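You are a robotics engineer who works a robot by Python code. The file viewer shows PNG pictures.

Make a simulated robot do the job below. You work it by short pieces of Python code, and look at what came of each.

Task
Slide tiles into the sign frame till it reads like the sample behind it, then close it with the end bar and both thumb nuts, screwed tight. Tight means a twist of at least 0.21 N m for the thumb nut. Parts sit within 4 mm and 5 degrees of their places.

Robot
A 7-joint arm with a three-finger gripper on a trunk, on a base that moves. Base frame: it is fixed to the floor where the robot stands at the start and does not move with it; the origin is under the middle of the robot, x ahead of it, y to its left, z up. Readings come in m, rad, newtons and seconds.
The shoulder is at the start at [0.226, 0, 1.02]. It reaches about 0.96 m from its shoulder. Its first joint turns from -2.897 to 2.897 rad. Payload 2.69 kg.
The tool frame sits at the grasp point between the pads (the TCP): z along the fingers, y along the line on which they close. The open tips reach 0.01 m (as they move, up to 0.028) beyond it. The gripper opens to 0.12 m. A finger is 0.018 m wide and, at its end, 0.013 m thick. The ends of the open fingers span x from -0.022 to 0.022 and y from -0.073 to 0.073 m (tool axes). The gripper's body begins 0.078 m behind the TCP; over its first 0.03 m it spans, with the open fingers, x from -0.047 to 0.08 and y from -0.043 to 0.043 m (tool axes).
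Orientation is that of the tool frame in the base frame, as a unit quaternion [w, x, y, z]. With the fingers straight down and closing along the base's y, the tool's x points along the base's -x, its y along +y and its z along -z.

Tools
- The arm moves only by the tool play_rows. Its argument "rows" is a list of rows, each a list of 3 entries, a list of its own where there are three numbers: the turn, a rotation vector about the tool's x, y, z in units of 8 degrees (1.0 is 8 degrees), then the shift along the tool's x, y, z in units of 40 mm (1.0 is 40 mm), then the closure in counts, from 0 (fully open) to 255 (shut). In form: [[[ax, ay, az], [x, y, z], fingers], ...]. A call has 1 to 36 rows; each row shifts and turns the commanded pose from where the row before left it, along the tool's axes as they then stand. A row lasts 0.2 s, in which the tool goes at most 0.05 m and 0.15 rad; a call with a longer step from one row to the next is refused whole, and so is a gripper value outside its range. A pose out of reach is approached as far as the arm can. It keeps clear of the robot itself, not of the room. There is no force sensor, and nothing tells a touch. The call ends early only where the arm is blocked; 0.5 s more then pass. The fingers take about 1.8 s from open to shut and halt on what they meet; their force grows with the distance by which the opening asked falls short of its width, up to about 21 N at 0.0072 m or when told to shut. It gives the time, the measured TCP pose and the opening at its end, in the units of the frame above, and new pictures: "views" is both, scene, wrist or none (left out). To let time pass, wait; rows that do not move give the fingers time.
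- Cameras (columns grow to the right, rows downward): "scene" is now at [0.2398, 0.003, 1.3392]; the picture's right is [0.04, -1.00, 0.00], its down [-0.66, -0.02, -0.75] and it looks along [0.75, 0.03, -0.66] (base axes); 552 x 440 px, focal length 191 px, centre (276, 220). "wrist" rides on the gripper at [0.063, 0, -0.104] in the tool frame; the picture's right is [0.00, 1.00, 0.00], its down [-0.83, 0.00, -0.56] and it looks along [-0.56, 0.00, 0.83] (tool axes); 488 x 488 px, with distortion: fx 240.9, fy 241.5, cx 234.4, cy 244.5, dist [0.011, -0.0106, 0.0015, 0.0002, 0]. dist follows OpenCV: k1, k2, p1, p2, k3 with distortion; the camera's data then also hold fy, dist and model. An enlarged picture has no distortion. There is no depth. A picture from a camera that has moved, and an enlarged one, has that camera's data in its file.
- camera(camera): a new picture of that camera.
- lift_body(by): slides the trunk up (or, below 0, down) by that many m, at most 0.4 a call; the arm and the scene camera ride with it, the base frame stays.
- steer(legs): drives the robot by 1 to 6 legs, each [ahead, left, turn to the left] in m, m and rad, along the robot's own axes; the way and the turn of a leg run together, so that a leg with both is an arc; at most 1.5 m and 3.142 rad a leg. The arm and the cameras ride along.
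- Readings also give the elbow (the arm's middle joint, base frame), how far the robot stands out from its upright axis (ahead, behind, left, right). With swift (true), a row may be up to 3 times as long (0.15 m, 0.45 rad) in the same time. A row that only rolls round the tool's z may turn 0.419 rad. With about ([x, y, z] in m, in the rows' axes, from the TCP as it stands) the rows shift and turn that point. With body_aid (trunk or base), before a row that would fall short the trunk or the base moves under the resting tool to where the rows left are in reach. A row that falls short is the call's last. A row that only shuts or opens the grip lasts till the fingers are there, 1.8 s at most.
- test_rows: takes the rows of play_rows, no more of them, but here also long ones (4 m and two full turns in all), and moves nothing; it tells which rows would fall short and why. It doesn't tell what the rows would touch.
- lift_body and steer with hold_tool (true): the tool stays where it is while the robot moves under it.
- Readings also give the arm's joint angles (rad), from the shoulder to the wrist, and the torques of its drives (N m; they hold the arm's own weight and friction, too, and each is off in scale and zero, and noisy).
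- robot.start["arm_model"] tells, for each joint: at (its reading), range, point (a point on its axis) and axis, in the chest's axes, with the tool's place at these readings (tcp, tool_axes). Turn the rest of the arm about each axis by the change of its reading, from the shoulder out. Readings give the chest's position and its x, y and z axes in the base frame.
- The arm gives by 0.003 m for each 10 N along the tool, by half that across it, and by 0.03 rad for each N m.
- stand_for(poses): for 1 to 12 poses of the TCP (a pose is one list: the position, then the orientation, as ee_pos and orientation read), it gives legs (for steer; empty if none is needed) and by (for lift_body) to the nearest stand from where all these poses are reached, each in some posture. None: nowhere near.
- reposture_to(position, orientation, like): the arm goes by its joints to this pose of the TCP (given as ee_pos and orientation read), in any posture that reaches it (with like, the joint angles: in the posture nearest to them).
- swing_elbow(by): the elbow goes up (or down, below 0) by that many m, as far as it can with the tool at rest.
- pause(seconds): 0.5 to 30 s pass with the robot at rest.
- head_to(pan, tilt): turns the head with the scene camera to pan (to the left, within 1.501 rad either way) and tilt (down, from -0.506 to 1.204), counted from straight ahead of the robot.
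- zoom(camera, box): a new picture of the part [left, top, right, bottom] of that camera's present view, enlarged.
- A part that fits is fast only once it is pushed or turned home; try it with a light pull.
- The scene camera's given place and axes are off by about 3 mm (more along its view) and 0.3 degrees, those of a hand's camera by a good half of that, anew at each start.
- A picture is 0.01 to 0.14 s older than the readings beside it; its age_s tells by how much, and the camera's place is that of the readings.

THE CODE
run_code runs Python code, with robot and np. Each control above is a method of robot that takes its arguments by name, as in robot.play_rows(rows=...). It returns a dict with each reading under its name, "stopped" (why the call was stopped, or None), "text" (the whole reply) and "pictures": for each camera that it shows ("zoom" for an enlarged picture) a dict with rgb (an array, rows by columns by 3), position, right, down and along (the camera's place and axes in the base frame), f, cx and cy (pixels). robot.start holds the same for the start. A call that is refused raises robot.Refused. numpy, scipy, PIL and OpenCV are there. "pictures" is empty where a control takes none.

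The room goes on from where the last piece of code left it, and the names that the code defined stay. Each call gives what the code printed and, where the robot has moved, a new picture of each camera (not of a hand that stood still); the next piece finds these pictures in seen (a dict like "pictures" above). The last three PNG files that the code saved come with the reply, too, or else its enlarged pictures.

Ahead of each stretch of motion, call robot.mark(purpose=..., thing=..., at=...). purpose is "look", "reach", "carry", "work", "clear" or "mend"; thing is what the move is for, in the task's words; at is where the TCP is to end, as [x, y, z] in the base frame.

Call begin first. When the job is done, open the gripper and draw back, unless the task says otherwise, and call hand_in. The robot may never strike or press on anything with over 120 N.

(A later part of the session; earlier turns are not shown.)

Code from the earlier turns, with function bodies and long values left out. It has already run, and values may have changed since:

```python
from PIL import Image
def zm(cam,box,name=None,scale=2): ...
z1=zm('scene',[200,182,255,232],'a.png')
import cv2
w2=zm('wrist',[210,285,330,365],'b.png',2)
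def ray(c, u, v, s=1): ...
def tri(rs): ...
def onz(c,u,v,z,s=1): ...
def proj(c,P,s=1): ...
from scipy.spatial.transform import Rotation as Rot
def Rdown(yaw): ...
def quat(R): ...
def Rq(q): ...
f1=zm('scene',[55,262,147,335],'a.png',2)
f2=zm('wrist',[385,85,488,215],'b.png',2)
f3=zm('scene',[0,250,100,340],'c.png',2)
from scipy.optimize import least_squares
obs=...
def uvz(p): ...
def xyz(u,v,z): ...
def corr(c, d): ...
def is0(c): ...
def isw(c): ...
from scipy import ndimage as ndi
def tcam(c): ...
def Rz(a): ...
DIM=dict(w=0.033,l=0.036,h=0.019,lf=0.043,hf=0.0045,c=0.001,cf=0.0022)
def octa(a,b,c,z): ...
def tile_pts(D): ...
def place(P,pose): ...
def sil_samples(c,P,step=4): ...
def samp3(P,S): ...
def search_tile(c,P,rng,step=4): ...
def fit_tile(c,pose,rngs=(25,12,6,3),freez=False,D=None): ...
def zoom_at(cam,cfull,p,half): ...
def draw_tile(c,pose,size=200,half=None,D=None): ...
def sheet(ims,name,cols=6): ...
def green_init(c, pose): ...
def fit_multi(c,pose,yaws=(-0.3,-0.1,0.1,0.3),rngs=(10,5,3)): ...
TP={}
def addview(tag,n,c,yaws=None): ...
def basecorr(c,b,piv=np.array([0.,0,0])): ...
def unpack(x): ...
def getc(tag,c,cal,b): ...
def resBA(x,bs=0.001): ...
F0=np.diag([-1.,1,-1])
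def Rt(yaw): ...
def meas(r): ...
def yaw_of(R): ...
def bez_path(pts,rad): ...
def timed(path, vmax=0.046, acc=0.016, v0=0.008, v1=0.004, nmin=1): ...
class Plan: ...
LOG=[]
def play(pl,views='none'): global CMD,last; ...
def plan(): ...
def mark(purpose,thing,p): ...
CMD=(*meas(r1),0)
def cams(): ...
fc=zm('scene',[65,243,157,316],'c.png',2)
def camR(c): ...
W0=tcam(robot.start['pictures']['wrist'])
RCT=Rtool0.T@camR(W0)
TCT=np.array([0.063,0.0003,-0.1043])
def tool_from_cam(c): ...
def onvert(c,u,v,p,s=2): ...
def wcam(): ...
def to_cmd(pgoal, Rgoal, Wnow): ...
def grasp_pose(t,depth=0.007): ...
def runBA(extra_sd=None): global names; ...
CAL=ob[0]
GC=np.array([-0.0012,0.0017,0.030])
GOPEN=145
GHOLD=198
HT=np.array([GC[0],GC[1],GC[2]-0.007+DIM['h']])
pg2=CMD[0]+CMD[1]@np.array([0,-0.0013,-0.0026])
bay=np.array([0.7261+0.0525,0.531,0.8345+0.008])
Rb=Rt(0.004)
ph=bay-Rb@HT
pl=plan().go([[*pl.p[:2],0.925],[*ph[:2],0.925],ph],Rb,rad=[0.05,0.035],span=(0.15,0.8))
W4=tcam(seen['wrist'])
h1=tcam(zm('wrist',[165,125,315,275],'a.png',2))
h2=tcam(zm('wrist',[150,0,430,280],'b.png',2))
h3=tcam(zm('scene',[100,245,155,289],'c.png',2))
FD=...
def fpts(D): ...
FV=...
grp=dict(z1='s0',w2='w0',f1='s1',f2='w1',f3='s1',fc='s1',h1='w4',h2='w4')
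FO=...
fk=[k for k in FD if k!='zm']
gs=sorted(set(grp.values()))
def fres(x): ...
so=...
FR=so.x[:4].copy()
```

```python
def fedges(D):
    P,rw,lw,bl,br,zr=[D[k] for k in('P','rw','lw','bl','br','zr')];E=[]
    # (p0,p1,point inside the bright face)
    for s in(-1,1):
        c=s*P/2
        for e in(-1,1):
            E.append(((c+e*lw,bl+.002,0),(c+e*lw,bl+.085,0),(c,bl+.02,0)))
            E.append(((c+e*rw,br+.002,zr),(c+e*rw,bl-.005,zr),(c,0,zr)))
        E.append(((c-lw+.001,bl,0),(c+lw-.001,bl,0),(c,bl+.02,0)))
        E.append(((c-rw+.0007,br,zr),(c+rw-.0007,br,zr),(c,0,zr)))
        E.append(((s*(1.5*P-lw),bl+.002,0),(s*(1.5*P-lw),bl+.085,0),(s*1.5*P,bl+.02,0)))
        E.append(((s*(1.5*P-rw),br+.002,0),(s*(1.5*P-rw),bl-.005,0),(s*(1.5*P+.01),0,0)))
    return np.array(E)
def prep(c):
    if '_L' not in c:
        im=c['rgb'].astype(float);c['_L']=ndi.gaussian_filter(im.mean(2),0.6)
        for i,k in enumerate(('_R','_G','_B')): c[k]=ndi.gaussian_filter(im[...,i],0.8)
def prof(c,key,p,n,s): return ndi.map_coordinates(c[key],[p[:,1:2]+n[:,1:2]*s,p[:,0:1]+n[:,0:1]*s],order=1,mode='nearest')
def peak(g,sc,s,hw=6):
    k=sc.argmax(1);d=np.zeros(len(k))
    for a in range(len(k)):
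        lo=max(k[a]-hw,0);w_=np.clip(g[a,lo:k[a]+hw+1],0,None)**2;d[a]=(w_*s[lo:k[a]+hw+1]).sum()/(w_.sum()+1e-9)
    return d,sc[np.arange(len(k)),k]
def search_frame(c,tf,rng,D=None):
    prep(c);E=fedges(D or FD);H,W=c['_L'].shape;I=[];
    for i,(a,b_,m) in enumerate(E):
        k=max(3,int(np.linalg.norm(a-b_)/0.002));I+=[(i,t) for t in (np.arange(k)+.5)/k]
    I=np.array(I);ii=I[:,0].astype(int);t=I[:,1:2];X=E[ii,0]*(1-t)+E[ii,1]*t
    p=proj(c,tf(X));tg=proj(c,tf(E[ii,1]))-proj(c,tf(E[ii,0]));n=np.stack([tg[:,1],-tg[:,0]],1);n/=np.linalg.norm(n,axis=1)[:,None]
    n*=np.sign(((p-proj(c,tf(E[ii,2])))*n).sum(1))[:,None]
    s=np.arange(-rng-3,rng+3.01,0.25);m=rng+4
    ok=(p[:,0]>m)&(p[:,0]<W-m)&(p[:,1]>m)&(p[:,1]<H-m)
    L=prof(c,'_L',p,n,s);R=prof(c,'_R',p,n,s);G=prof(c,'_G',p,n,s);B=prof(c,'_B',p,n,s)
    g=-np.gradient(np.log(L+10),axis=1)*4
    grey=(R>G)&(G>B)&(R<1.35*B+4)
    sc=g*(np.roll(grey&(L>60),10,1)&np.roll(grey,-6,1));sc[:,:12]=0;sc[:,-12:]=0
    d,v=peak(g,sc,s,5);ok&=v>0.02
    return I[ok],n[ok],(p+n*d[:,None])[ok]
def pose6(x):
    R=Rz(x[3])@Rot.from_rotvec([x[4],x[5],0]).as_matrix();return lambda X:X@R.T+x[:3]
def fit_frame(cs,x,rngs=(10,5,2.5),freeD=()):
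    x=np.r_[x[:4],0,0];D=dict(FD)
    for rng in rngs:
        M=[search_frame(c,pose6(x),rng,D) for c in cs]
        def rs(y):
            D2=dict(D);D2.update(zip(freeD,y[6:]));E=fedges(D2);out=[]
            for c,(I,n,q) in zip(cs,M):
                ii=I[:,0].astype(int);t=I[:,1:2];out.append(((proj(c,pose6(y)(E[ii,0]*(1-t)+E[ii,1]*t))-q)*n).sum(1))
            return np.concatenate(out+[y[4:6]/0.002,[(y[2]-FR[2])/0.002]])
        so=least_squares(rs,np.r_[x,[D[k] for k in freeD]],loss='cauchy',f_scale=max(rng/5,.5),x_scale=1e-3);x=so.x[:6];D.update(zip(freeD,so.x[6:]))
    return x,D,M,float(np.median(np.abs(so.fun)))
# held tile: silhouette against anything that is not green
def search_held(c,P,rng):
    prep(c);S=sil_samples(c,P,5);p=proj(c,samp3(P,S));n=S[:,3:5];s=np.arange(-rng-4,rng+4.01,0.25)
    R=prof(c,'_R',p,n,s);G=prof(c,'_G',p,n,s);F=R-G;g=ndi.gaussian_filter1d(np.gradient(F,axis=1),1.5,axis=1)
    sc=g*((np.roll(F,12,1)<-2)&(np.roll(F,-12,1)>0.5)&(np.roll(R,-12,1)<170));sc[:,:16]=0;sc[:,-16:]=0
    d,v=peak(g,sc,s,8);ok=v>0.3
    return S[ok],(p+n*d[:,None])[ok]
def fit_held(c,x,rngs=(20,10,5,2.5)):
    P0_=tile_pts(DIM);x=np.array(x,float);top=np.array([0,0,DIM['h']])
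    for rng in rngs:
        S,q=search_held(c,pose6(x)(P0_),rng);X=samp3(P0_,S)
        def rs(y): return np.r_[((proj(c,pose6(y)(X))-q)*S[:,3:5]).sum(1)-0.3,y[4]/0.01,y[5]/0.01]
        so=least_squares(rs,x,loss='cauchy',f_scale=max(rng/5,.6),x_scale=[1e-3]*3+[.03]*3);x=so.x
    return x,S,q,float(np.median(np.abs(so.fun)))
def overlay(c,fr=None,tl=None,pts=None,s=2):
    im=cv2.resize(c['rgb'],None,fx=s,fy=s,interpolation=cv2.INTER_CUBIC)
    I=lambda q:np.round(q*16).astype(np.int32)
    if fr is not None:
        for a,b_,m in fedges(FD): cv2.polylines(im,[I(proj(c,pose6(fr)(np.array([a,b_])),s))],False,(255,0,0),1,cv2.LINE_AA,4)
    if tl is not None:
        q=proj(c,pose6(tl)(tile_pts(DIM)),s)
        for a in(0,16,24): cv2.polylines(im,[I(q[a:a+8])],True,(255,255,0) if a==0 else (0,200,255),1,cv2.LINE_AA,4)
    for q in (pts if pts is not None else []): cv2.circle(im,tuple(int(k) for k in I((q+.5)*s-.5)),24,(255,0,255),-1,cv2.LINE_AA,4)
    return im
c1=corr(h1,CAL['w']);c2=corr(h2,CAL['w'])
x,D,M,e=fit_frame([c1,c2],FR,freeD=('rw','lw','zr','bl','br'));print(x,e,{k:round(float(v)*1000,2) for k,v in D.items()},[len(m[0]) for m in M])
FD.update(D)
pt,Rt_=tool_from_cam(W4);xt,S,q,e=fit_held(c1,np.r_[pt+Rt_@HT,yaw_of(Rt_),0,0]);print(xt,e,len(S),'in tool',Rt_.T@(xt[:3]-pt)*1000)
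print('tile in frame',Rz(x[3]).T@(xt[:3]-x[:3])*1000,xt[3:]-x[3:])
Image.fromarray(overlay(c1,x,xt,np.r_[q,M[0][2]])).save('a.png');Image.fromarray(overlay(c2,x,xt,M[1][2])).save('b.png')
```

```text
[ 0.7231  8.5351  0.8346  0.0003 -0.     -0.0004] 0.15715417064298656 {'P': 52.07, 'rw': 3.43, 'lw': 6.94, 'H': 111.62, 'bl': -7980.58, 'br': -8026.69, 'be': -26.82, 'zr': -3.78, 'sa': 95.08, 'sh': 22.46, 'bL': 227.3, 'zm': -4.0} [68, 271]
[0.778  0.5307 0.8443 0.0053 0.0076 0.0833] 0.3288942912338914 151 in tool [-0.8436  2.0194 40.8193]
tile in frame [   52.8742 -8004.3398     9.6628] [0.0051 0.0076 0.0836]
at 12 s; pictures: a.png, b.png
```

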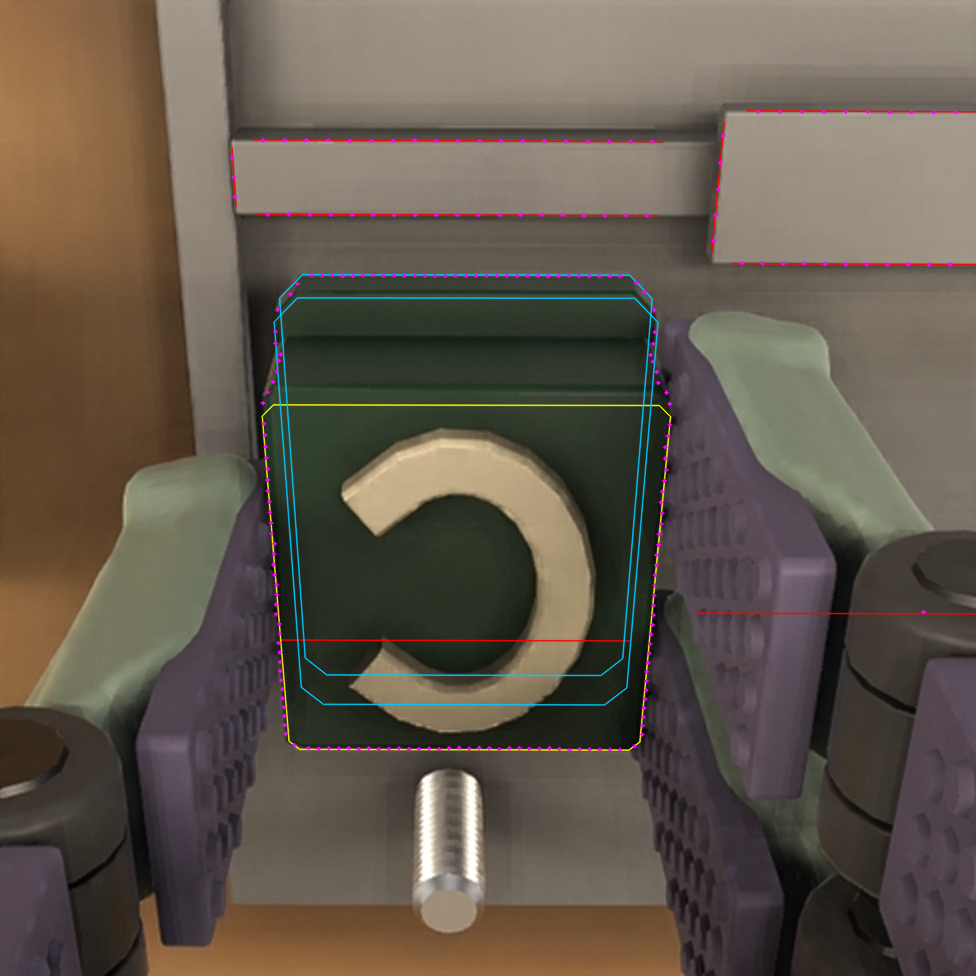

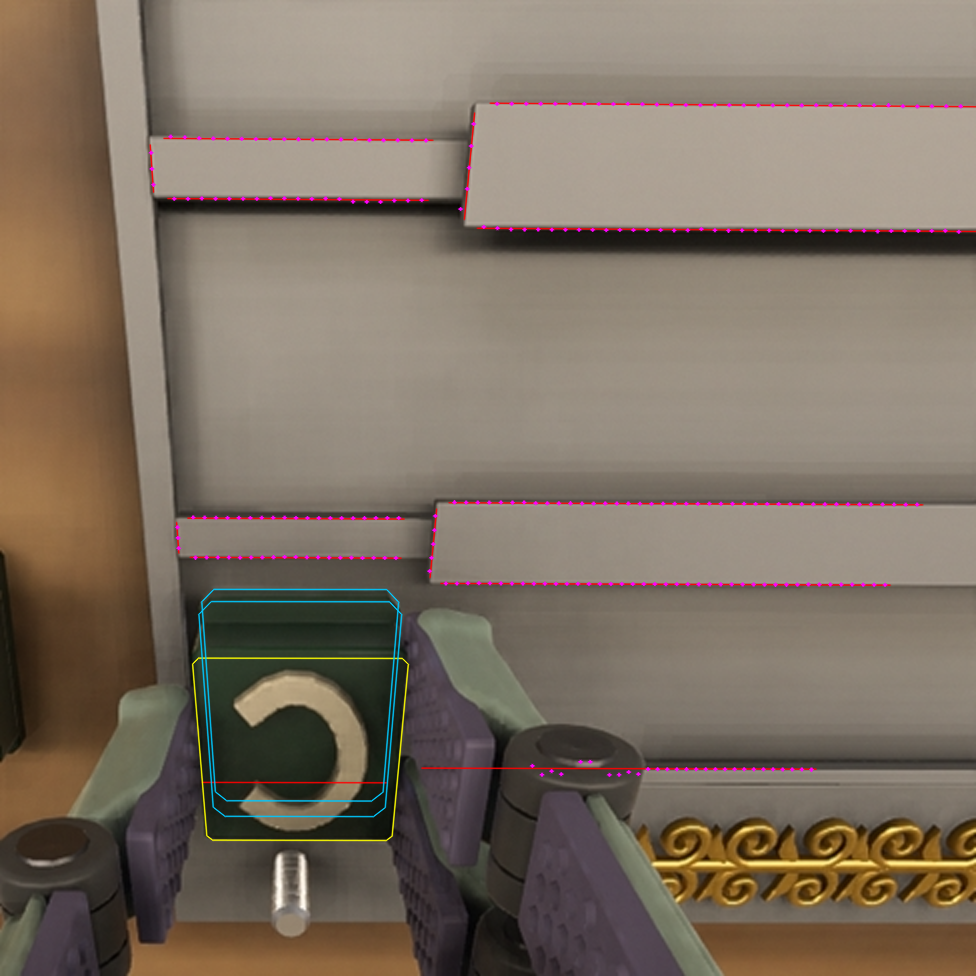

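```python
FD['br']=0.02528+(FD['br']-FD['bl']);FD['bl']=0.02528
def inner_search(c,tf,rng):
    # the line where the body's near face meets the foot's top (bright to dark going down the picture)
    prep(c);D=DIM;X=np.array([[-D['l']/2,y,D['hf']] for y in np.linspace(-.013,.013,20)])
    p=proj(c,tf(X));tg=p[-1]-p[0];n=np.array([-tg[1],tg[0]])/np.linalg.norm(tg);n*=np.sign(n[1]);n=np.tile(n,(len(X),1))
    s=np.arange(-rng-3,rng+3.01,.25);G=prof(c,'_G',p,n,s);G=ndi.uniform_filter1d(G,5,axis=0);g=-np.gradient(G,axis=1);sc=g.copy();sc[:,:12]=0;sc[:,-12:]=0
    d,v=peak(g,sc,s,5);ok=v>0.15
    return X[ok],n[ok],(p+n*d[:,None])[ok]
def fit_held(c,x,rngs=(20,10,5,2.5),tilt=0.0015,freeD=()):
    x=np.array(x,float);t0=x[4:6].copy();D=dict(DIM)
    for rng in rngs:
        S,q=search_held(c,pose6(x)(tile_pts(D)),rng);Xi,ni,qi=inner_search(c,pose6(x),min(rng,7))
        def rs(y):
            D2=dict(D);D2.update(zip(freeD,y[6:]));X=samp3(tile_pts(D2),S);Xj=Xi.copy();Xj[:,0]=-D2['l']/2;Xj[:,2]=D2['hf']
            return np.r_[((proj(c,pose6(y)(X))-q)*S[:,3:5]).sum(1),((proj(c,pose6(y)(Xj))-qi)*ni).sum(1)*(rng<=5)]
        def rs2(y): 
            r_=rs(y);f=max(rng/5,.6);return np.r_[np.sign(r_)*f*np.sqrt(np.log1p((r_/f)**2)),(y[4:6]-t0)/tilt]
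        so=least_squares(rs2,np.r_[x,[D[k] for k in freeD]],x_scale=[1e-3]*3+[.03]*3+[1e-3]*len(freeD));x=so.x[:6];D.update(zip(freeD,so.x[6:]))
    rr=rs(so.x)
    if freeD: print({k:round(float(v)*1000,2) for k,v in D.items()})
    return x,S,np.r_[q,qi],float(np.median(np.abs(rr))),rr
x,D,M,e=fit_frame([c1,c2],FR);print(x,e)
for tilt,fD in((0.0005,()),(0.005,()),(0.0005,('hf','cf','h'))):
    xt,S,q,e,rr=fit_held(c1,np.r_[pt+Rt_@HT,yaw_of(Rt_),0,0],tilt=tilt,freeD=fD);print(xt,e,len(S),'in tool',Rt_.T@(xt[:3]-pt)*1000)
    print('tile in frame',Rz(x[3]).T@(xt[:3]-x[:3])*1000,xt[3:]-x[3:])
    print({(int(i),int(j)):round(float(np.median(rr[:len(S)][(S[:,0]==i)&(S[:,1]==j)])),1) for i,j in set(map(tuple,S[:,:2]))},np.median(rr[len(S):]))
    if tilt==0.0005 and not fD: Image.fromarray(overlay(c1,x,xt,np.r_[q,M[0][2]])).save('a.png')
im=c1['rgb'][110:400,100:370].astype(float);Image.fromarray(np.clip(im*3,0,255).astype(np.uint8)).resize((1080,1160),Image.BICUBIC).save('b.png')
```

```text
[ 0.7251  0.5292  0.835   0.0002 -0.     -0.0004] 0.15629379872130156
[ 0.7787  0.5306  0.8438 -0.0005  0.     -0.    ] 0.5042951752863621 151 in tool [-1.5728  1.9213 41.343 ]
tile in frame [53.6063  1.4277  8.7788] [-0.0008  0.0001  0.0004]
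{(0, 7): 0.3, (18, 17): -0.1, (22, 21): -0.9, (2, 1): -0.6, (6, 5): -1.1, (21, 29): 0.0, (5, 13): 2.0, (27, 26): -0.9, (7, 6): 0.1, (29, 28): 1.1, (1, 0): -0.1, (26, 18): -0.4, (10, 2): 1.9, (28, 27): 0.6} 0.2786227810819948
[ 0.7787  0.5307  0.8438  0.0001  0.0019 -0.0026] 0.4821254532031362 151 in tool [-1.5977  1.951  41.3542]
tile in frame [53.6312  1.4575  8.7677] [-0.0001  0.0019 -0.0022]
{(0, 7): 0.3, (18, 17): -0.0, (22, 21): -1.0, (2, 1): -0.5, (6, 5): -1.1, (21, 29): -0.0, (5, 13): 2.0, (27, 26): -0.8, (7, 6): 0.0, (29, 28): 1.0, (1, 0): -0.0, (26, 18): -0.3, (10, 2): 1.9, (28, 27): 0.5} 0.2502246944527465
{'w': 33.96, 'l': 36.08, 'h': 16.67, 'lf': 44.04, 'hf': 4.61, 'c': 1.0, 'cf': 2.35}
[0.7781 0.5306 0.8462 0.0013 0.     0.    ] 0.16267916228507684 150 in tool [-0.9774  1.8672 38.9195]
tile in frame [53.007   1.3699 11.2012] [0.0011 0.0001 0.0004]
{(0, 7): 0.1, (18, 17): 0.5, (22, 21): 0.2, (2, 1): -0.0, (6, 5): -0.2, (21, 29): 0.3, (5, 13): 3.3, (27, 26): -1.2, (7, 6): 0.2, (29, 28): 2.2, (1, 0): 0.0, (26, 18): -0.2, (10, 2): 2.7, (28, 27): -0.0} 0.01147054189313576
at 12 s; pictures: a.png, b.png
```

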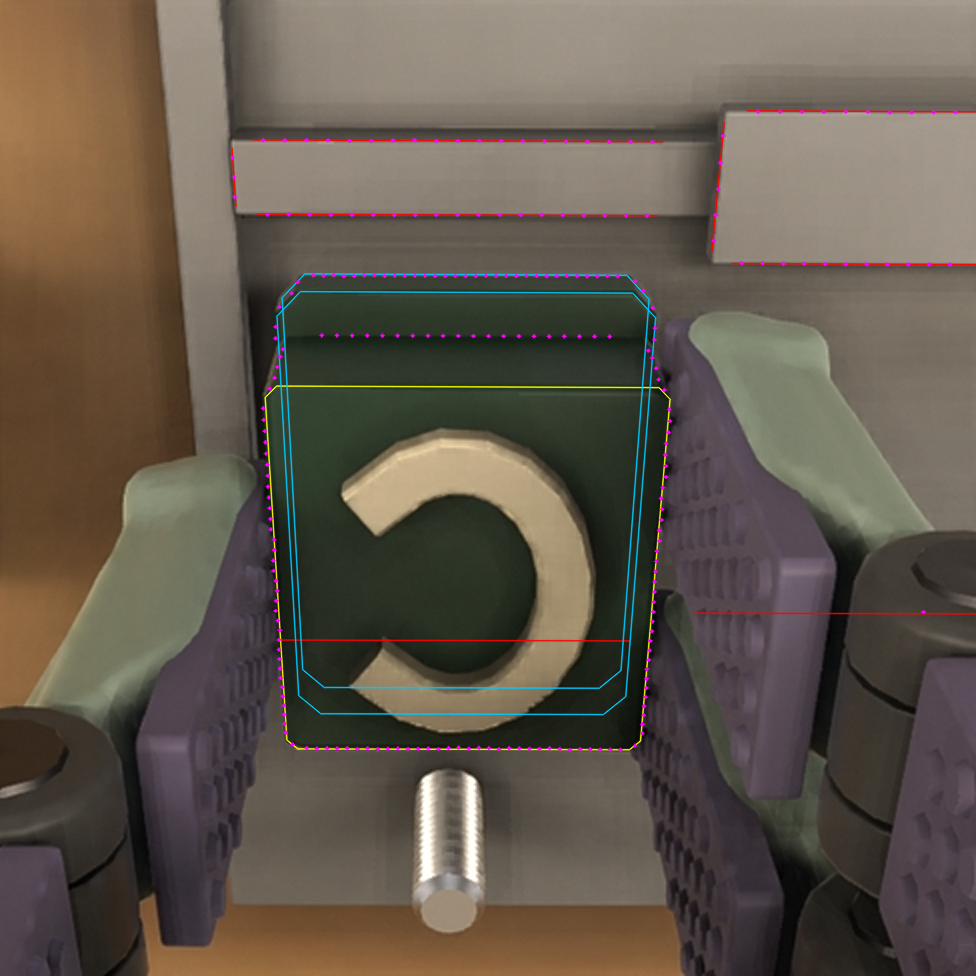

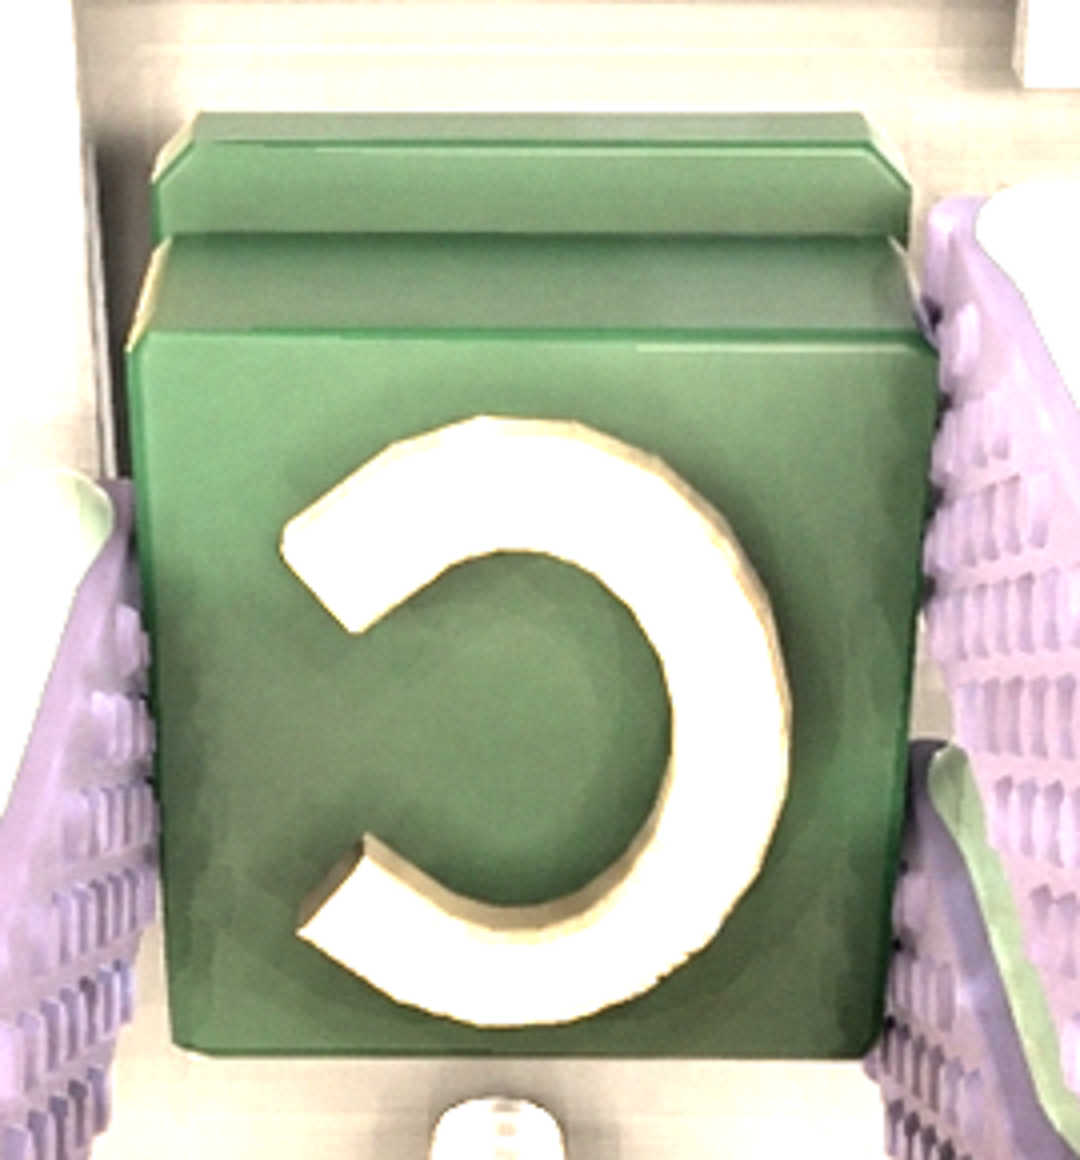

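```python
c3=corr(h3,CAL['s']);h4=tcam(zm('scene',[70,250,160,322]));c4=corr(h4,CAL['s'])
xs,D,Ms,e=fit_frame([c3,c4],FR,rngs=(8,4,2));print(xs,e,[len(m[0]) for m in Ms])
def in_frame(x,o,d):
    R=Rz(x[3])@Rot.from_rotvec([x[4],x[5],0]).as_matrix();return R.T@(o-x[:3]),R.T@d
for a,b_ in [((299,276),(556,562)),((630,276),(358,555)),((297,291),(540,541)),((632,292),(343,535)),((274,386),(519,470)),((658,388),(305,461)),((724,111),(283,659)),((713,263),(334,579)),((448,910),(679,160))]:
    p,e=tri([in_frame(x,*ray(c1,*a,2)),in_frame(xs,*ray(c3,*b_,2))]);print(p*1000,e[0]*1000)
xt,S,q,e,rr=fit_held(c1,np.r_[pt+Rt_@HT,yaw_of(Rt_),0,0],tilt=0.0005)
xt2=np.r_[pose6(xs)(np.array([in_frame(x,xt[:3],xt[:3])[0]]))[0],xt[3:]]
Image.fromarray(overlay(c3,xs,xt2,Ms[0][2])).save('a.png')
```

```text
[ 0.7256  0.5296  0.8341 -0.002  -0.0039  0.0004] 0.1621897783041086 [101, 315]
[ 31.622  -13.7757   9.1105] 0.10007264867748068
[31.6147 16.5346  8.9855] 0.028188831785453256
[ 31.7932 -13.6558  13.9247] 0.15197249756506048
[31.7331 16.1958 13.8659] 0.1001106536895591
[ 35.8276 -14.7732  26.3987] 0.00750925144613948
[35.9158 17.4274 26.5409] 0.07154097571189431
[19.398  25.1735 -0.2576] 0.20084733862474516
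[32.5803 25.4792  0.7758] 0.1846800075314072
[95.4778  0.0357 22.1119] 0.0019549778938375267
at 12 s; pictures: a.png
```

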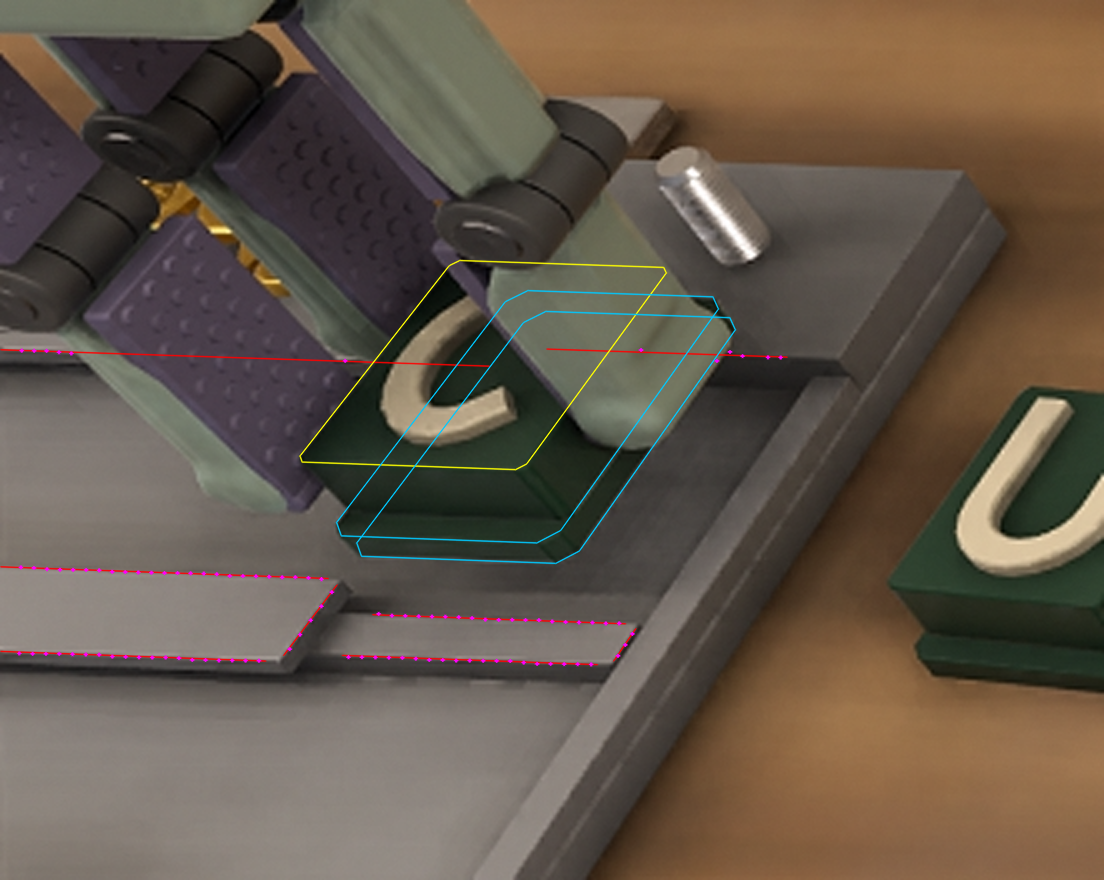

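```python
FR=np.array([0.7252,0.5292,0.8348,0.0])
ROWA={1:FD['P'],2:0.0,3:-FD['P']};BB=(FD['bl']+FD['br'])/2;ZF=-0.009
def measure_bay(row,show=True,ht=None):
    global HTm
    W=wcam();pt,Rt_=tool_from_cam(W)
    c1=corr(tcam(robot.zoom(camera='wrist',box=[165,125,315,275])['pictures']['zoom']),CAL['w'])
    c2=corr(tcam(robot.zoom(camera='wrist',box=[150,0,430,280])['pictures']['zoom']),CAL['w'])
    x,D,M,e=fit_frame([c1,c2],FR)
    tl=Rot.from_matrix(Rz(-yaw_of(Rt_))@Rt_@F0).as_rotvec()
    xt,S,q,e2,rr=fit_held(c1,np.r_[pt+Rt_@(HT if ht is None else ht),yaw_of(Rt_),tl[0],tl[1]],tilt=0.002)
    rel=in_frame(x,xt[:3],xt[:3])[0];HTm=Rt_.T@(xt[:3]-pt)
    err=np.array([rel[0]-ROWA[row],rel[1]-BB,rel[2],xt[3]-x[3]])
    print('frame',x,round(e,2),[len(m[0]) for m in M],'| tile res',round(e2,2),len(S),'in tool',HTm*1000,'tilt',xt[4:]-x[4:],'\n  ERR a,b,z(mm),yaw(mrad)',err*1000)
    if show: Image.fromarray(np.hstack([overlay(c1,x,xt,np.r_[q,M[0][2]],1),overlay(c2,x,None,M[1][2],1)])).save('a.png')
    return err,x,xt
def shift(d,dyaw=0,**kw):
    pl=plan();return pl.go([pl.p+Rz(FR[3])@np.array(d)],Rz(dyaw)@pl.R,**kw)
pl=shift([-0.0015,0.0009,-0.007],0.0008,nmin=2);mark('carry','tile C',pl.p-[0,0,.011]);play(pl)
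err,x,xt=measure_bay(1)
```

```text
t=12.6 rows=2 stop=None p=[0.7757 0.5302 0.8776] err=[-0.182   0.0028  0.8316] rot=[ 0.0004 -0.002  -0.0033] w=0.0342 tq=[-0.99, 19.83, -9.73, -0.92, 0.04, 0.07, -0.13]
frame [ 0.726   0.5285  0.8335  0.0002  0.0008 -0.0003] 0.15 [68, 261] | tile res 0.51 151 in tool [-1.5738  1.9353 41.3122] tilt [ 0.0003 -0.0021] 
  ERR a,b,z(mm),yaw(mrad) [ 0.0978  0.4984  1.8747 -0.4169]
at 13 s; pictures: scene, wrist, a.png
```

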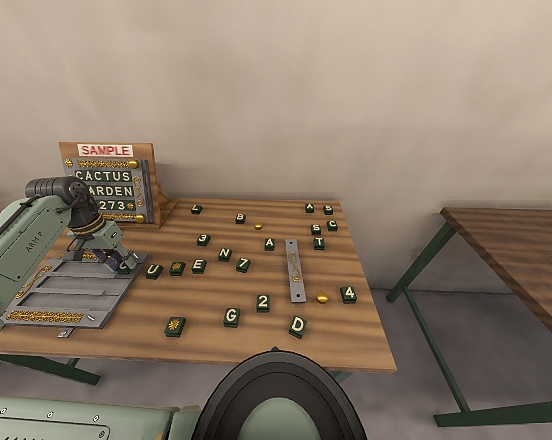

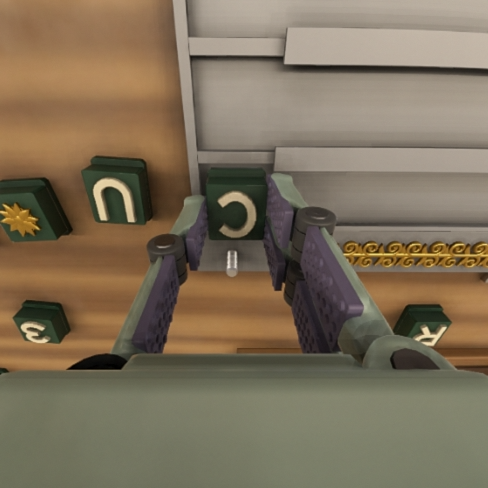

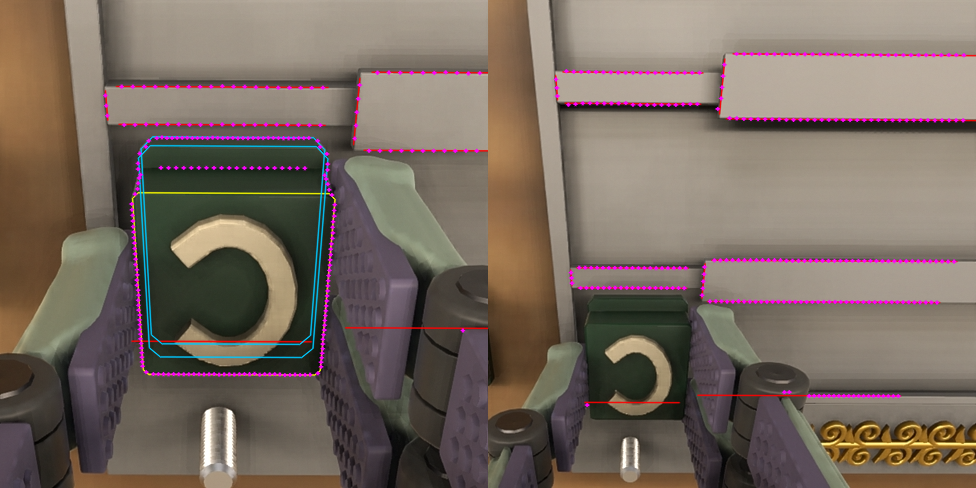

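```python
pl=shift([-err[0],0,ZF-err[2]+0.0001],-err[3],nmin=3);mark('carry','tile C',pl.p);play(pl)
err,x,xt=measure_bay(1)
h=zm('scene',[100,245,155,289],'b.png',2)
```

```text
t=13.7 rows=3 stop=None p=[0.7761 0.5297 0.8662] err=[ 0.3209 -0.4828  0.2063] rot=[ 0.0004 -0.002  -0.0018] w=0.0342 tq=[-0.77, 20.2, -10.01, -0.87, -0.07, -0.01, -0.09]
frame [ 0.7241  0.5306  0.8346 -0.0002 -0.0014 -0.0009] 0.15 [60, 252] | tile res 0.34 120 in tool [-1.3825  1.9014 41.0097] tilt [0.0027 0.0003] 
  ERR a,b,z(mm),yaw(mrad) [ 0.2372  0.5073 -9.3004  0.3747]
at 14 s; pictures: scene, wrist, a.png, b.png
```

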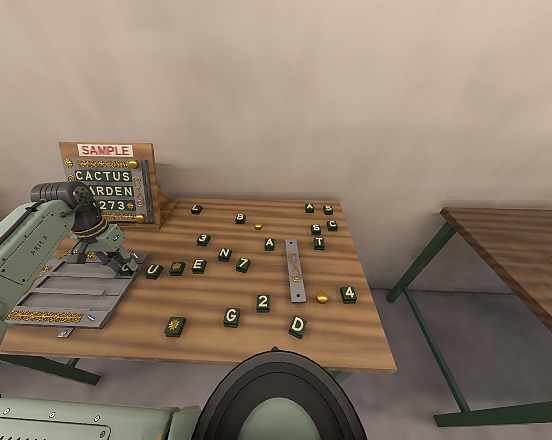

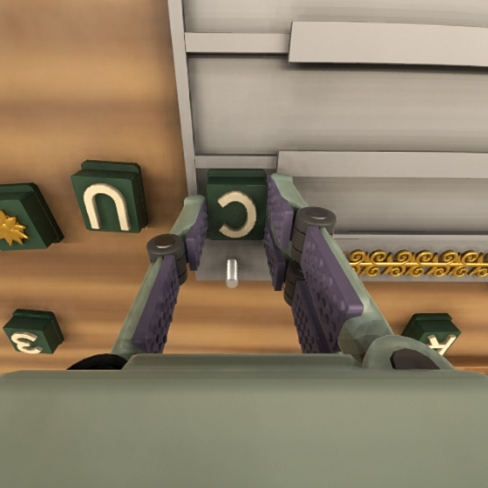

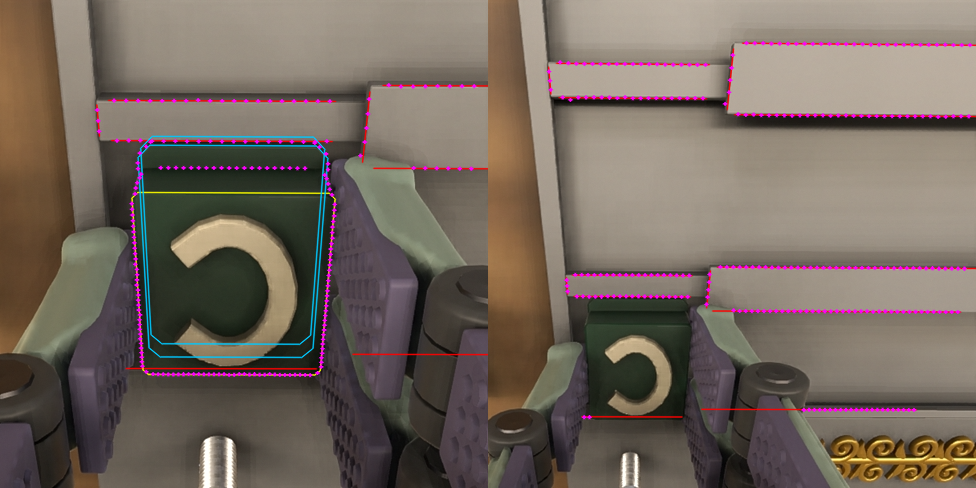

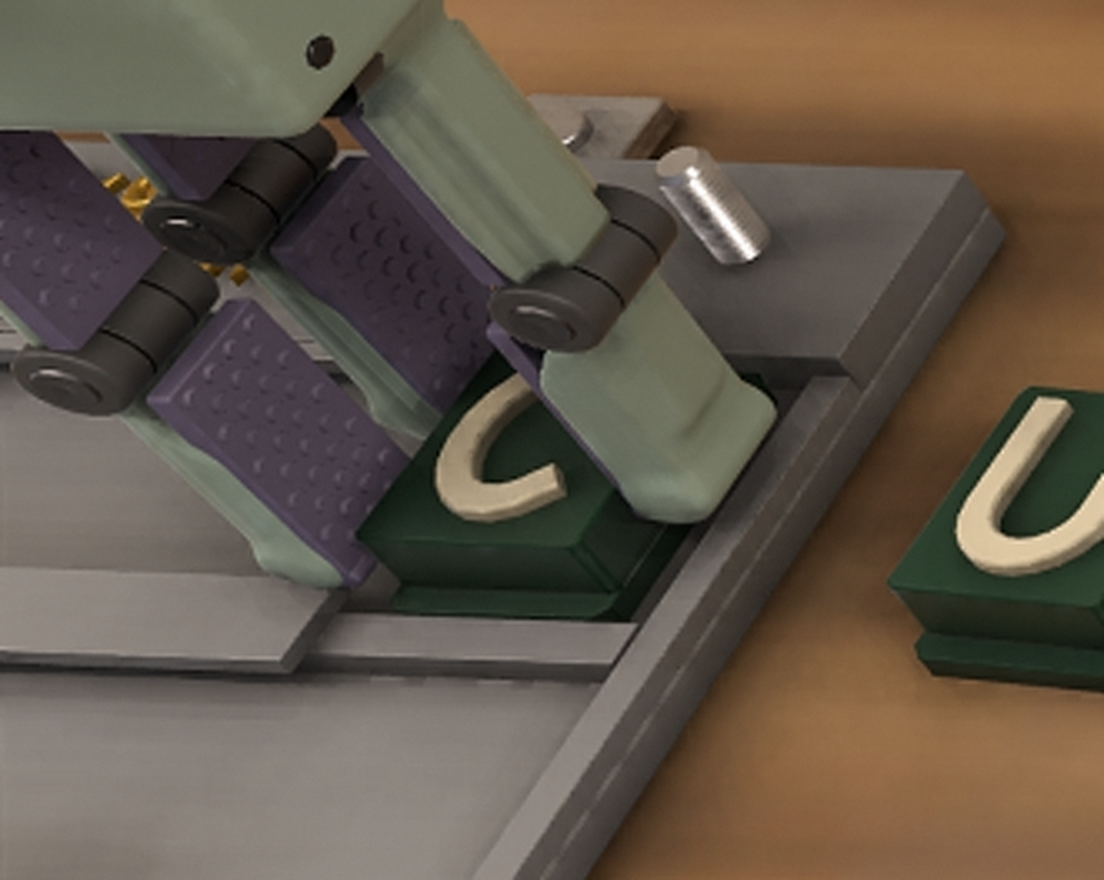

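```python
GREL=170
SEAT={1:CMD[0].copy()};SEATR=CMD[1].copy()
pl=plan();mark('work','tile C',pl.p+[0,0.059,0.0007])
pl.grip(GREL);pl.go([pl.p+[0,0.059,0.0007]],vmax=0.014,acc=0.006,v0=0.004);play(pl)
h=zm('scene',[80,245,150,300],'b.png',2)
h=zm('wrist',[130,110,340,320],'a.png',2)
```

```text
t=15.7 rows=7 stop=None p=[0.7766 0.5891 0.8667] err=[ 0.7926 -0.1179  0.0063] rot=[-0.0039 -0.0008 -0.0018] w=0.0396 tq=[-1.04, 22.07, -8.94, -0.28, 0.07, 0.17, -0.09]
at 16 s; pictures: scene, wrist, b.png, a.png
```

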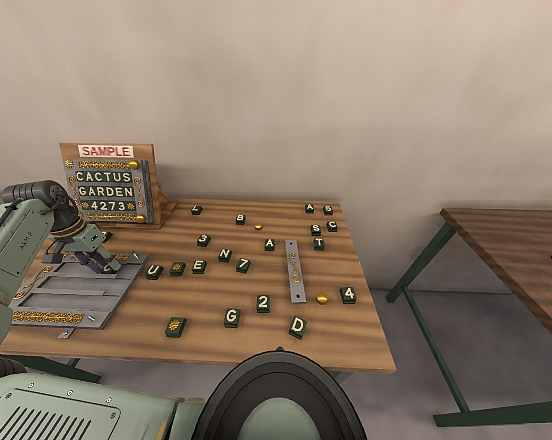

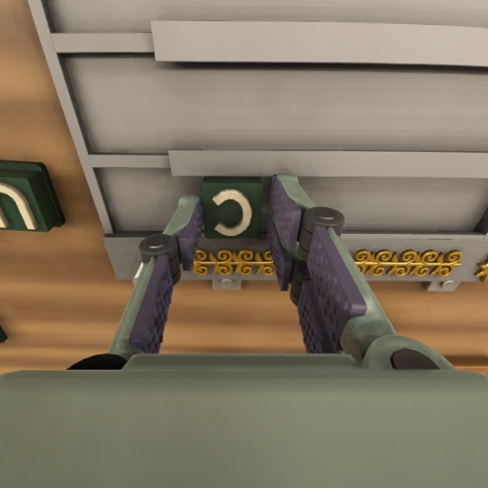

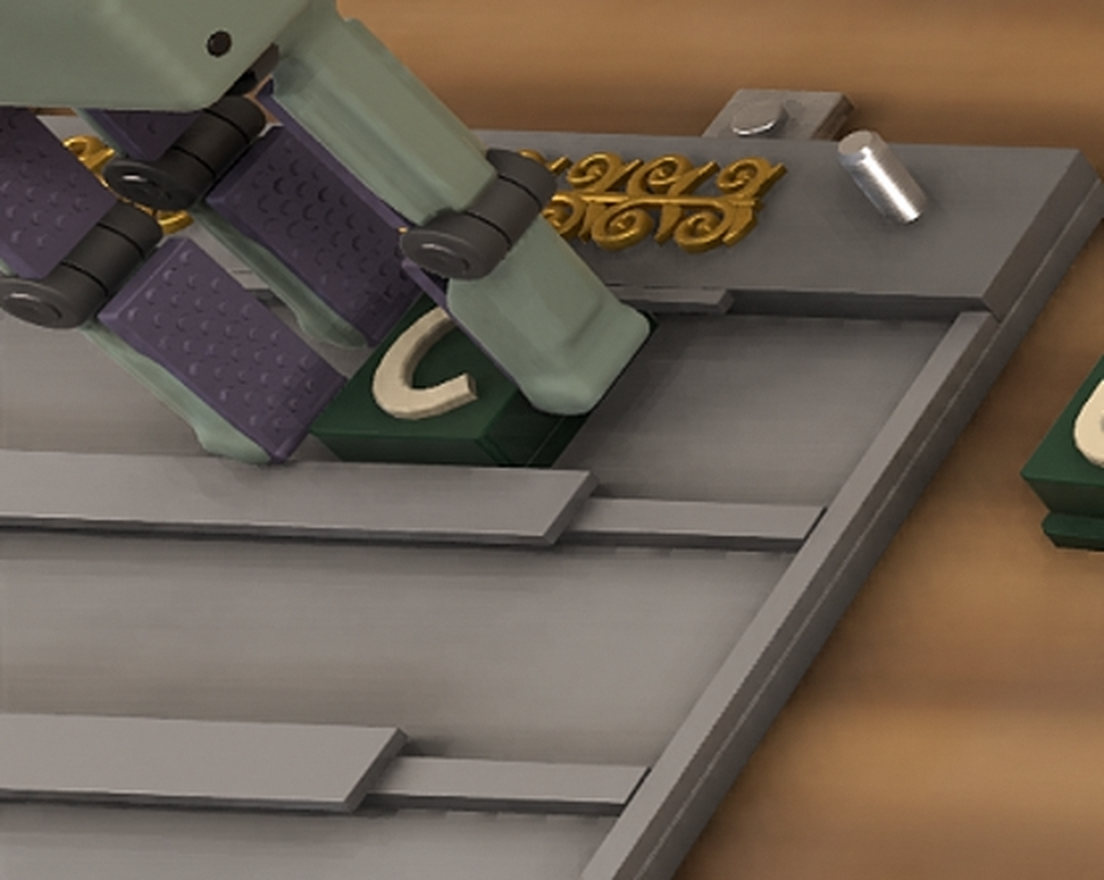

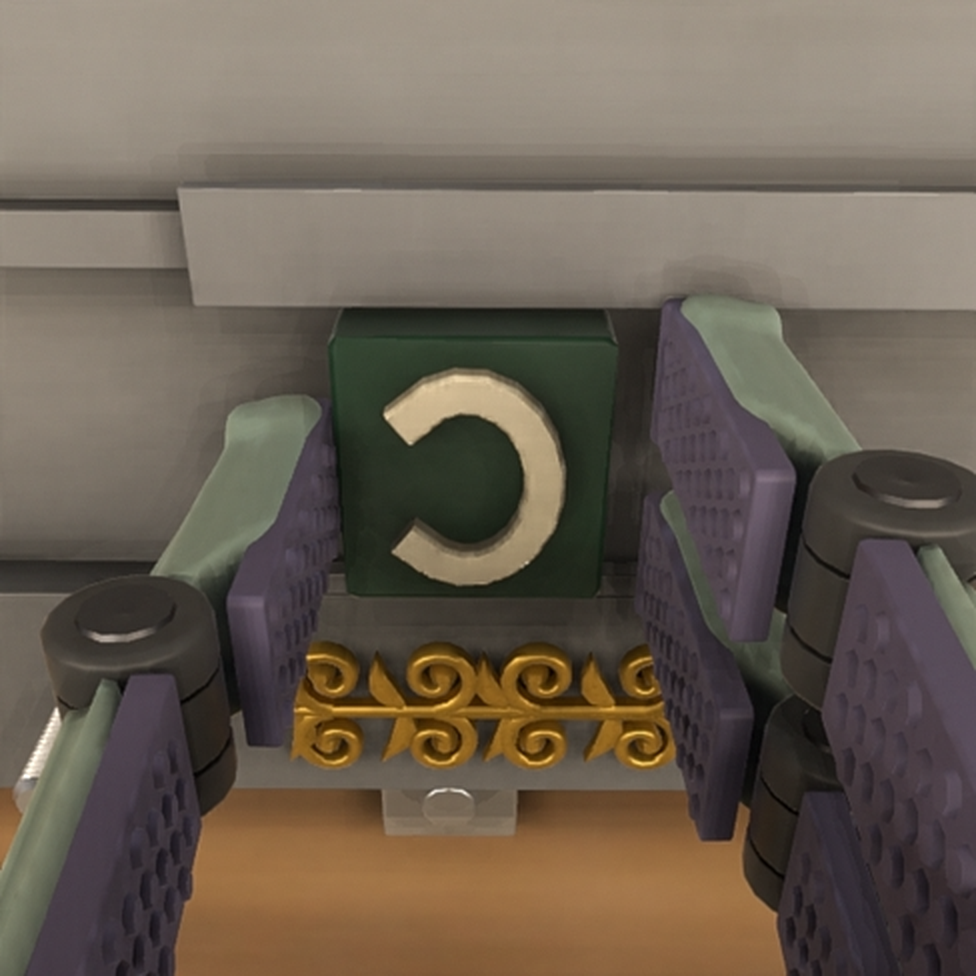

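```python
ZT=0.8168;ZG=0.858;ZTR=0.918
for n in TP: TP[n][2]=ZT
def cmdcam(c):
    # wrist picture with the camera's place taken from the commanded pose (less noisy than the readings)
    c=tcam(c);p,R,_=CMD;c['position']=p+R@TCT;c['right'],c['down'],c['along']=(R@RCT).T;return corr(c,CAL['w'])
def wz(box): return cmdcam(robot.zoom(camera='wrist',box=[int(b) for b in box])['pictures']['zoom'])
def wfull(): return cmdcam(robot.camera(camera='wrist')['pictures']['wrist'])
def wz_at(p,half):
    c=dict(W0);pp,R,_=CMD;c['position']=pp+R@TCT;c['right'],c['down'],c['along']=(R@RCT).T
    uv=np.clip(np.round(proj(c,p)[0]),half,488-half);return wz([uv[0]-half,uv[1]-half,uv[0]+half,uv[1]+half])
def scene_check(n):
    S=tcam(robot.camera(camera='scene')['pictures']['scene']);c=corr(zoom_at('scene',S,TP[n][:3],25),CAL['s']);o=fit_tile(c,TP[n],(8,4))
    print('scene',n,(o[0]-TP[n])*1000,None if o[1] is None else len(o[1]),round(o[3],2));return o
NAME=lambda n:'tile '+({'st1':'star','st2':'star'}.get(n) or (n[1] if n[0]=='n' else n[0]))
def grasp_cmd(t):
    R=Rt(t[3]);p=np.array(t[:3])-R@np.array([-0.0014,0.0019,0]);p[2]=ZG;return p,R
def leave_and_hover(n,back=0.0025):
    pg,Rg=grasp_cmd(TP[n]);ph=pg+[0,0,0.028];pl=plan();mark('reach',NAME(n),pg)
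    if back: pl.step(pl.p+[0,-back,0.003],pl.R,pl.g)
    pl.go([[*pl.p[:2],ZTR],[*ph[:2],ZTR],ph],Rg,g=GOPEN,rad=[0.03,0.06],span=(0.2,0.85),gat=0.06)
    tr=robot.test_rows(rows=pl.rows)['text'];assert 'every row' in tr,tr
    play(pl)
def measure_tile(n):
    c=wz_at(TP[n][:3]+[0,0,.01],65);o=fit_tile(c,TP[n],(30,15,6,3));o2=fit_tile(c,o[0],(4,3),freez=True)
    ok=o[1] is not None and len(o2[1])>150 and o2[3]<0.8
    print(n,'moved',(o[0]-TP[n])*1000,'free z',(o2[0]-TP[n])*1000,None if o2[1] is None else len(o2[1]),round(o2[3],2),'OK' if ok else 'BAD')
    sheet([draw_tile(c,o2[0],400)],'t.png',1)
    return ok,o[0],o2[0]
scene_check('A1')
leave_and_hover('A1');ok,t,t2=measure_tile('A1')
```

```text
scene A1 [ 0.0269  0.0966  0.     -2.4889] 52 0.44
t=20.3 rows=21 stop=None p=[ 1.1101 -0.0534  0.8864] err=[0.4435 1.5322 0.4   ] rot=[-0.     -0.      0.0059] w=0.0518 tq=[-1.25, 23.68, -7.54, -1.3, 0.01, 0.09, -0.11]
A1 moved [-0.3377 -0.3235  0.     -0.9815] free z [-0.2155 -0.3156 -0.3549 -0.8117] 186 0.43 OK
at 20 s; pictures: scene, wrist, t.png
```

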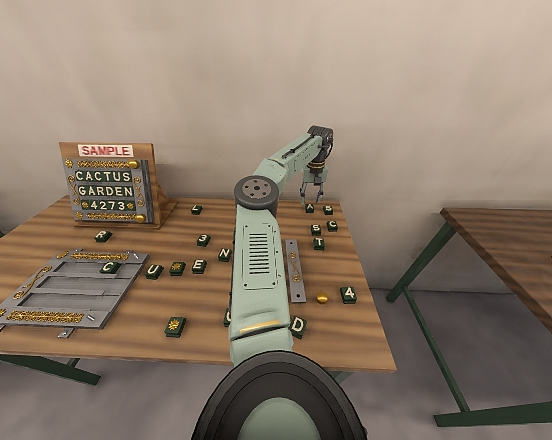

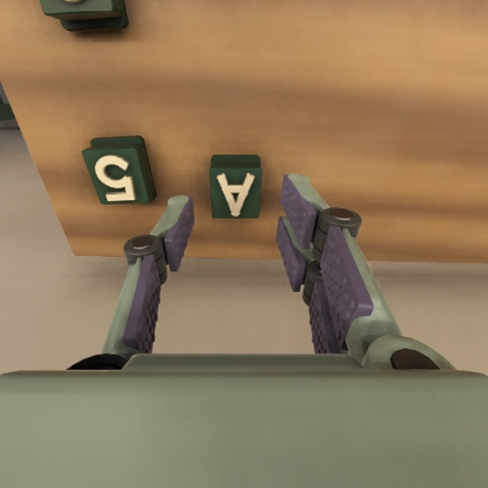

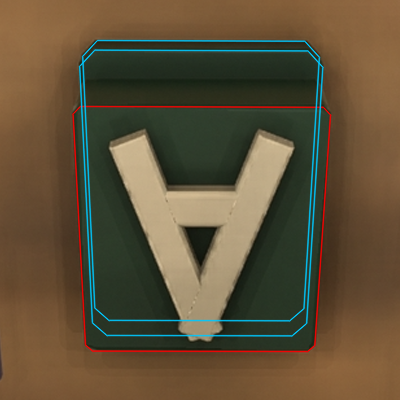

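```python
def pick_and_carry(n,t,row):
    pg,Rg=grasp_cmd(t);TP[n]=np.array(t);mark('reach',NAME(n),pg)
    pl=plan().go([pg],Rg,acc=0.008,nmin=3).grip(GHOLD);r=play(pl)
    assert 0.031<r['gripper_width']<0.0362,r['gripper_width']
    ph=SEAT[row]+[0,0,0.0125];mark('carry',NAME(n),SEAT[row])
    pl=plan().go([[*pl.p[:2],ZTR],[*ph[:2],ZTR],ph],SEATR,rad=[0.045,0.03],span=(0.15,0.8));play(pl)
pick_and_carry('A1',t,1)
err,x,xt=measure_bay(1)
```

```text
t=22.4 rows=4 stop=None p=[ 1.1103 -0.0551  0.8553] err=[ 0.9945  0.2187 -2.7   ] rot=[-0.002  -0.0004  0.0006] w=0.0339 tq=[-0.99, 23.67, -7.5, -1.35, -0.09, 0.05, -0.05]
t=27.4 rows=19 stop=None p=[0.7734 0.5308 0.8801] err=[-2.364   0.613   1.6063] rot=[-0.0023  0.0016  0.0021] w=0.0339 tq=[-1.18, 20.43, -10.17, -0.86, -0.13, 0.03, -0.06]
frame [ 0.7251  0.5291  0.834  -0.0001  0.0012 -0.    ] 0.16 [67, 256] | tile res 0.59 149 in tool [-1.2544  1.928  39.7251] tilt [-0.0026  0.0025] 
  ERR a,b,z(mm),yaw(mrad) [-2.3912  0.8533  5.8497  2.4716]
at 27 s; pictures: scene, wrist, a.png
```

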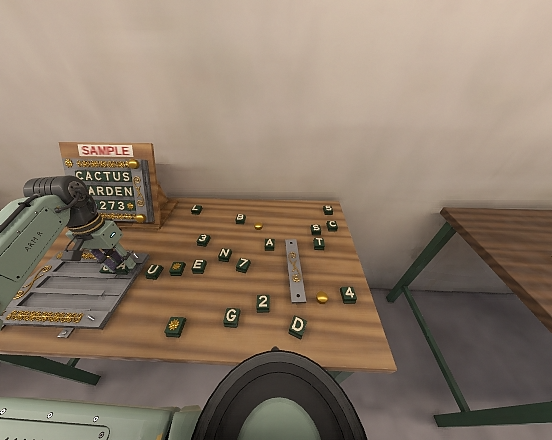

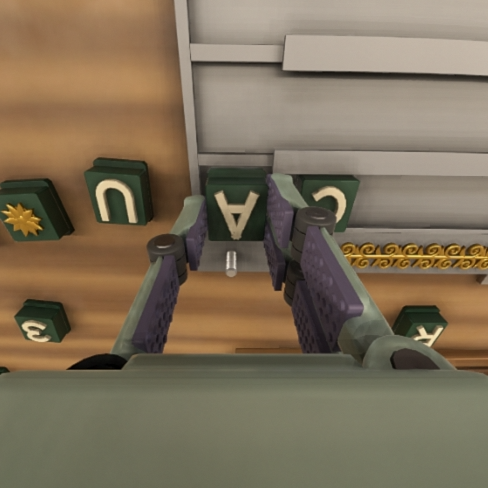

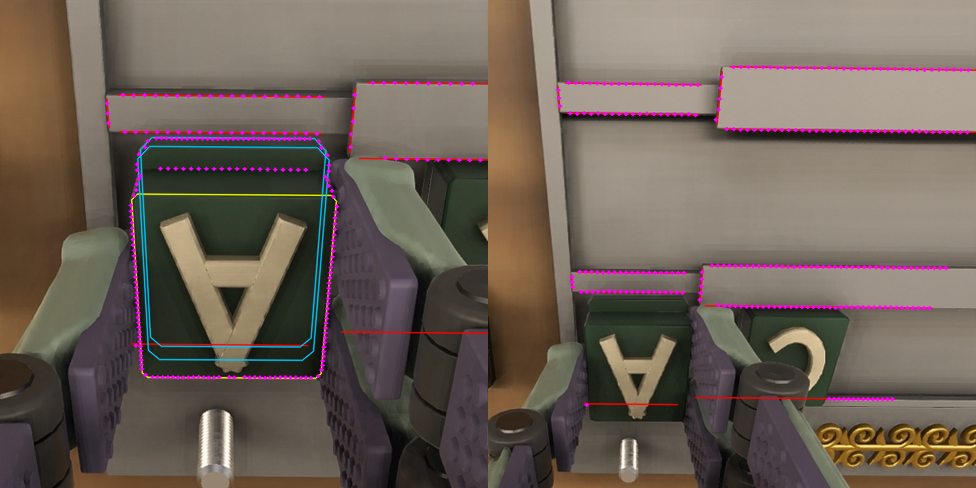

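```python
for r_,c_ in LOG[-4:]: print(r_['time'],r_['joint angles'],r_['chest position'],r_['trunk travel left (down, up)'],r_['elbow'])
pl=shift([-err[0],-err[1]*0.5,0.0012-err[2]],-err[3],nmin=2);play(pl)
err,x,xt=measure_bay(1,ht=HTm)
```

```text
15.7 [-1.621, 1.684, 1.51, 1.22, -1.66, -1.665, 0.396] [0.3426, -0.0702, 1.0221] [-0.597, 0.016] [0.5817, 0.2243, 1.0681]
20.3 [-0.264, 1.759, 1.621, 0.864, -1.747, -1.655, -0.62] [0.3416, -0.0709, 1.0189] [-0.597, 0.016] [0.7816, -0.1773, 1.087]
22.4 [-0.276, 1.714, 1.623, 0.897, -1.716, -1.618, -0.634] [0.3416, -0.071, 1.0189] [-0.597, 0.016] [0.7888, -0.177, 1.0705]
27.4 [-1.693, 1.712, 1.48, 1.461, -1.703, -1.679, 0.218] [0.3427, -0.0713, 1.0196] [-0.597, 0.016] [0.5559, 0.2289, 1.0715]
t=28.1 rows=2 stop=None p=[0.7765 0.53   0.875 ] err=[-1.7343  0.1829  1.1559] rot=[-0.0023  0.0016  0.0046] w=0.0339 tq=[-0.73, 19.88, -9.77, -1.26, 0.04, 0.08, -0.06]
frame [ 0.725   0.5307  0.8335  0.0005 -0.0001 -0.0001] 0.19 [65, 252] | tile res 0.45 151 in tool [-1.2639  1.923  39.7601] tilt [-0.0018  0.004 ] 
  ERR a,b,z(mm),yaw(mrad) [ 1.0106 -0.1402  0.6514  3.2326]
at 28 s; pictures: scene, wrist, a.png
```

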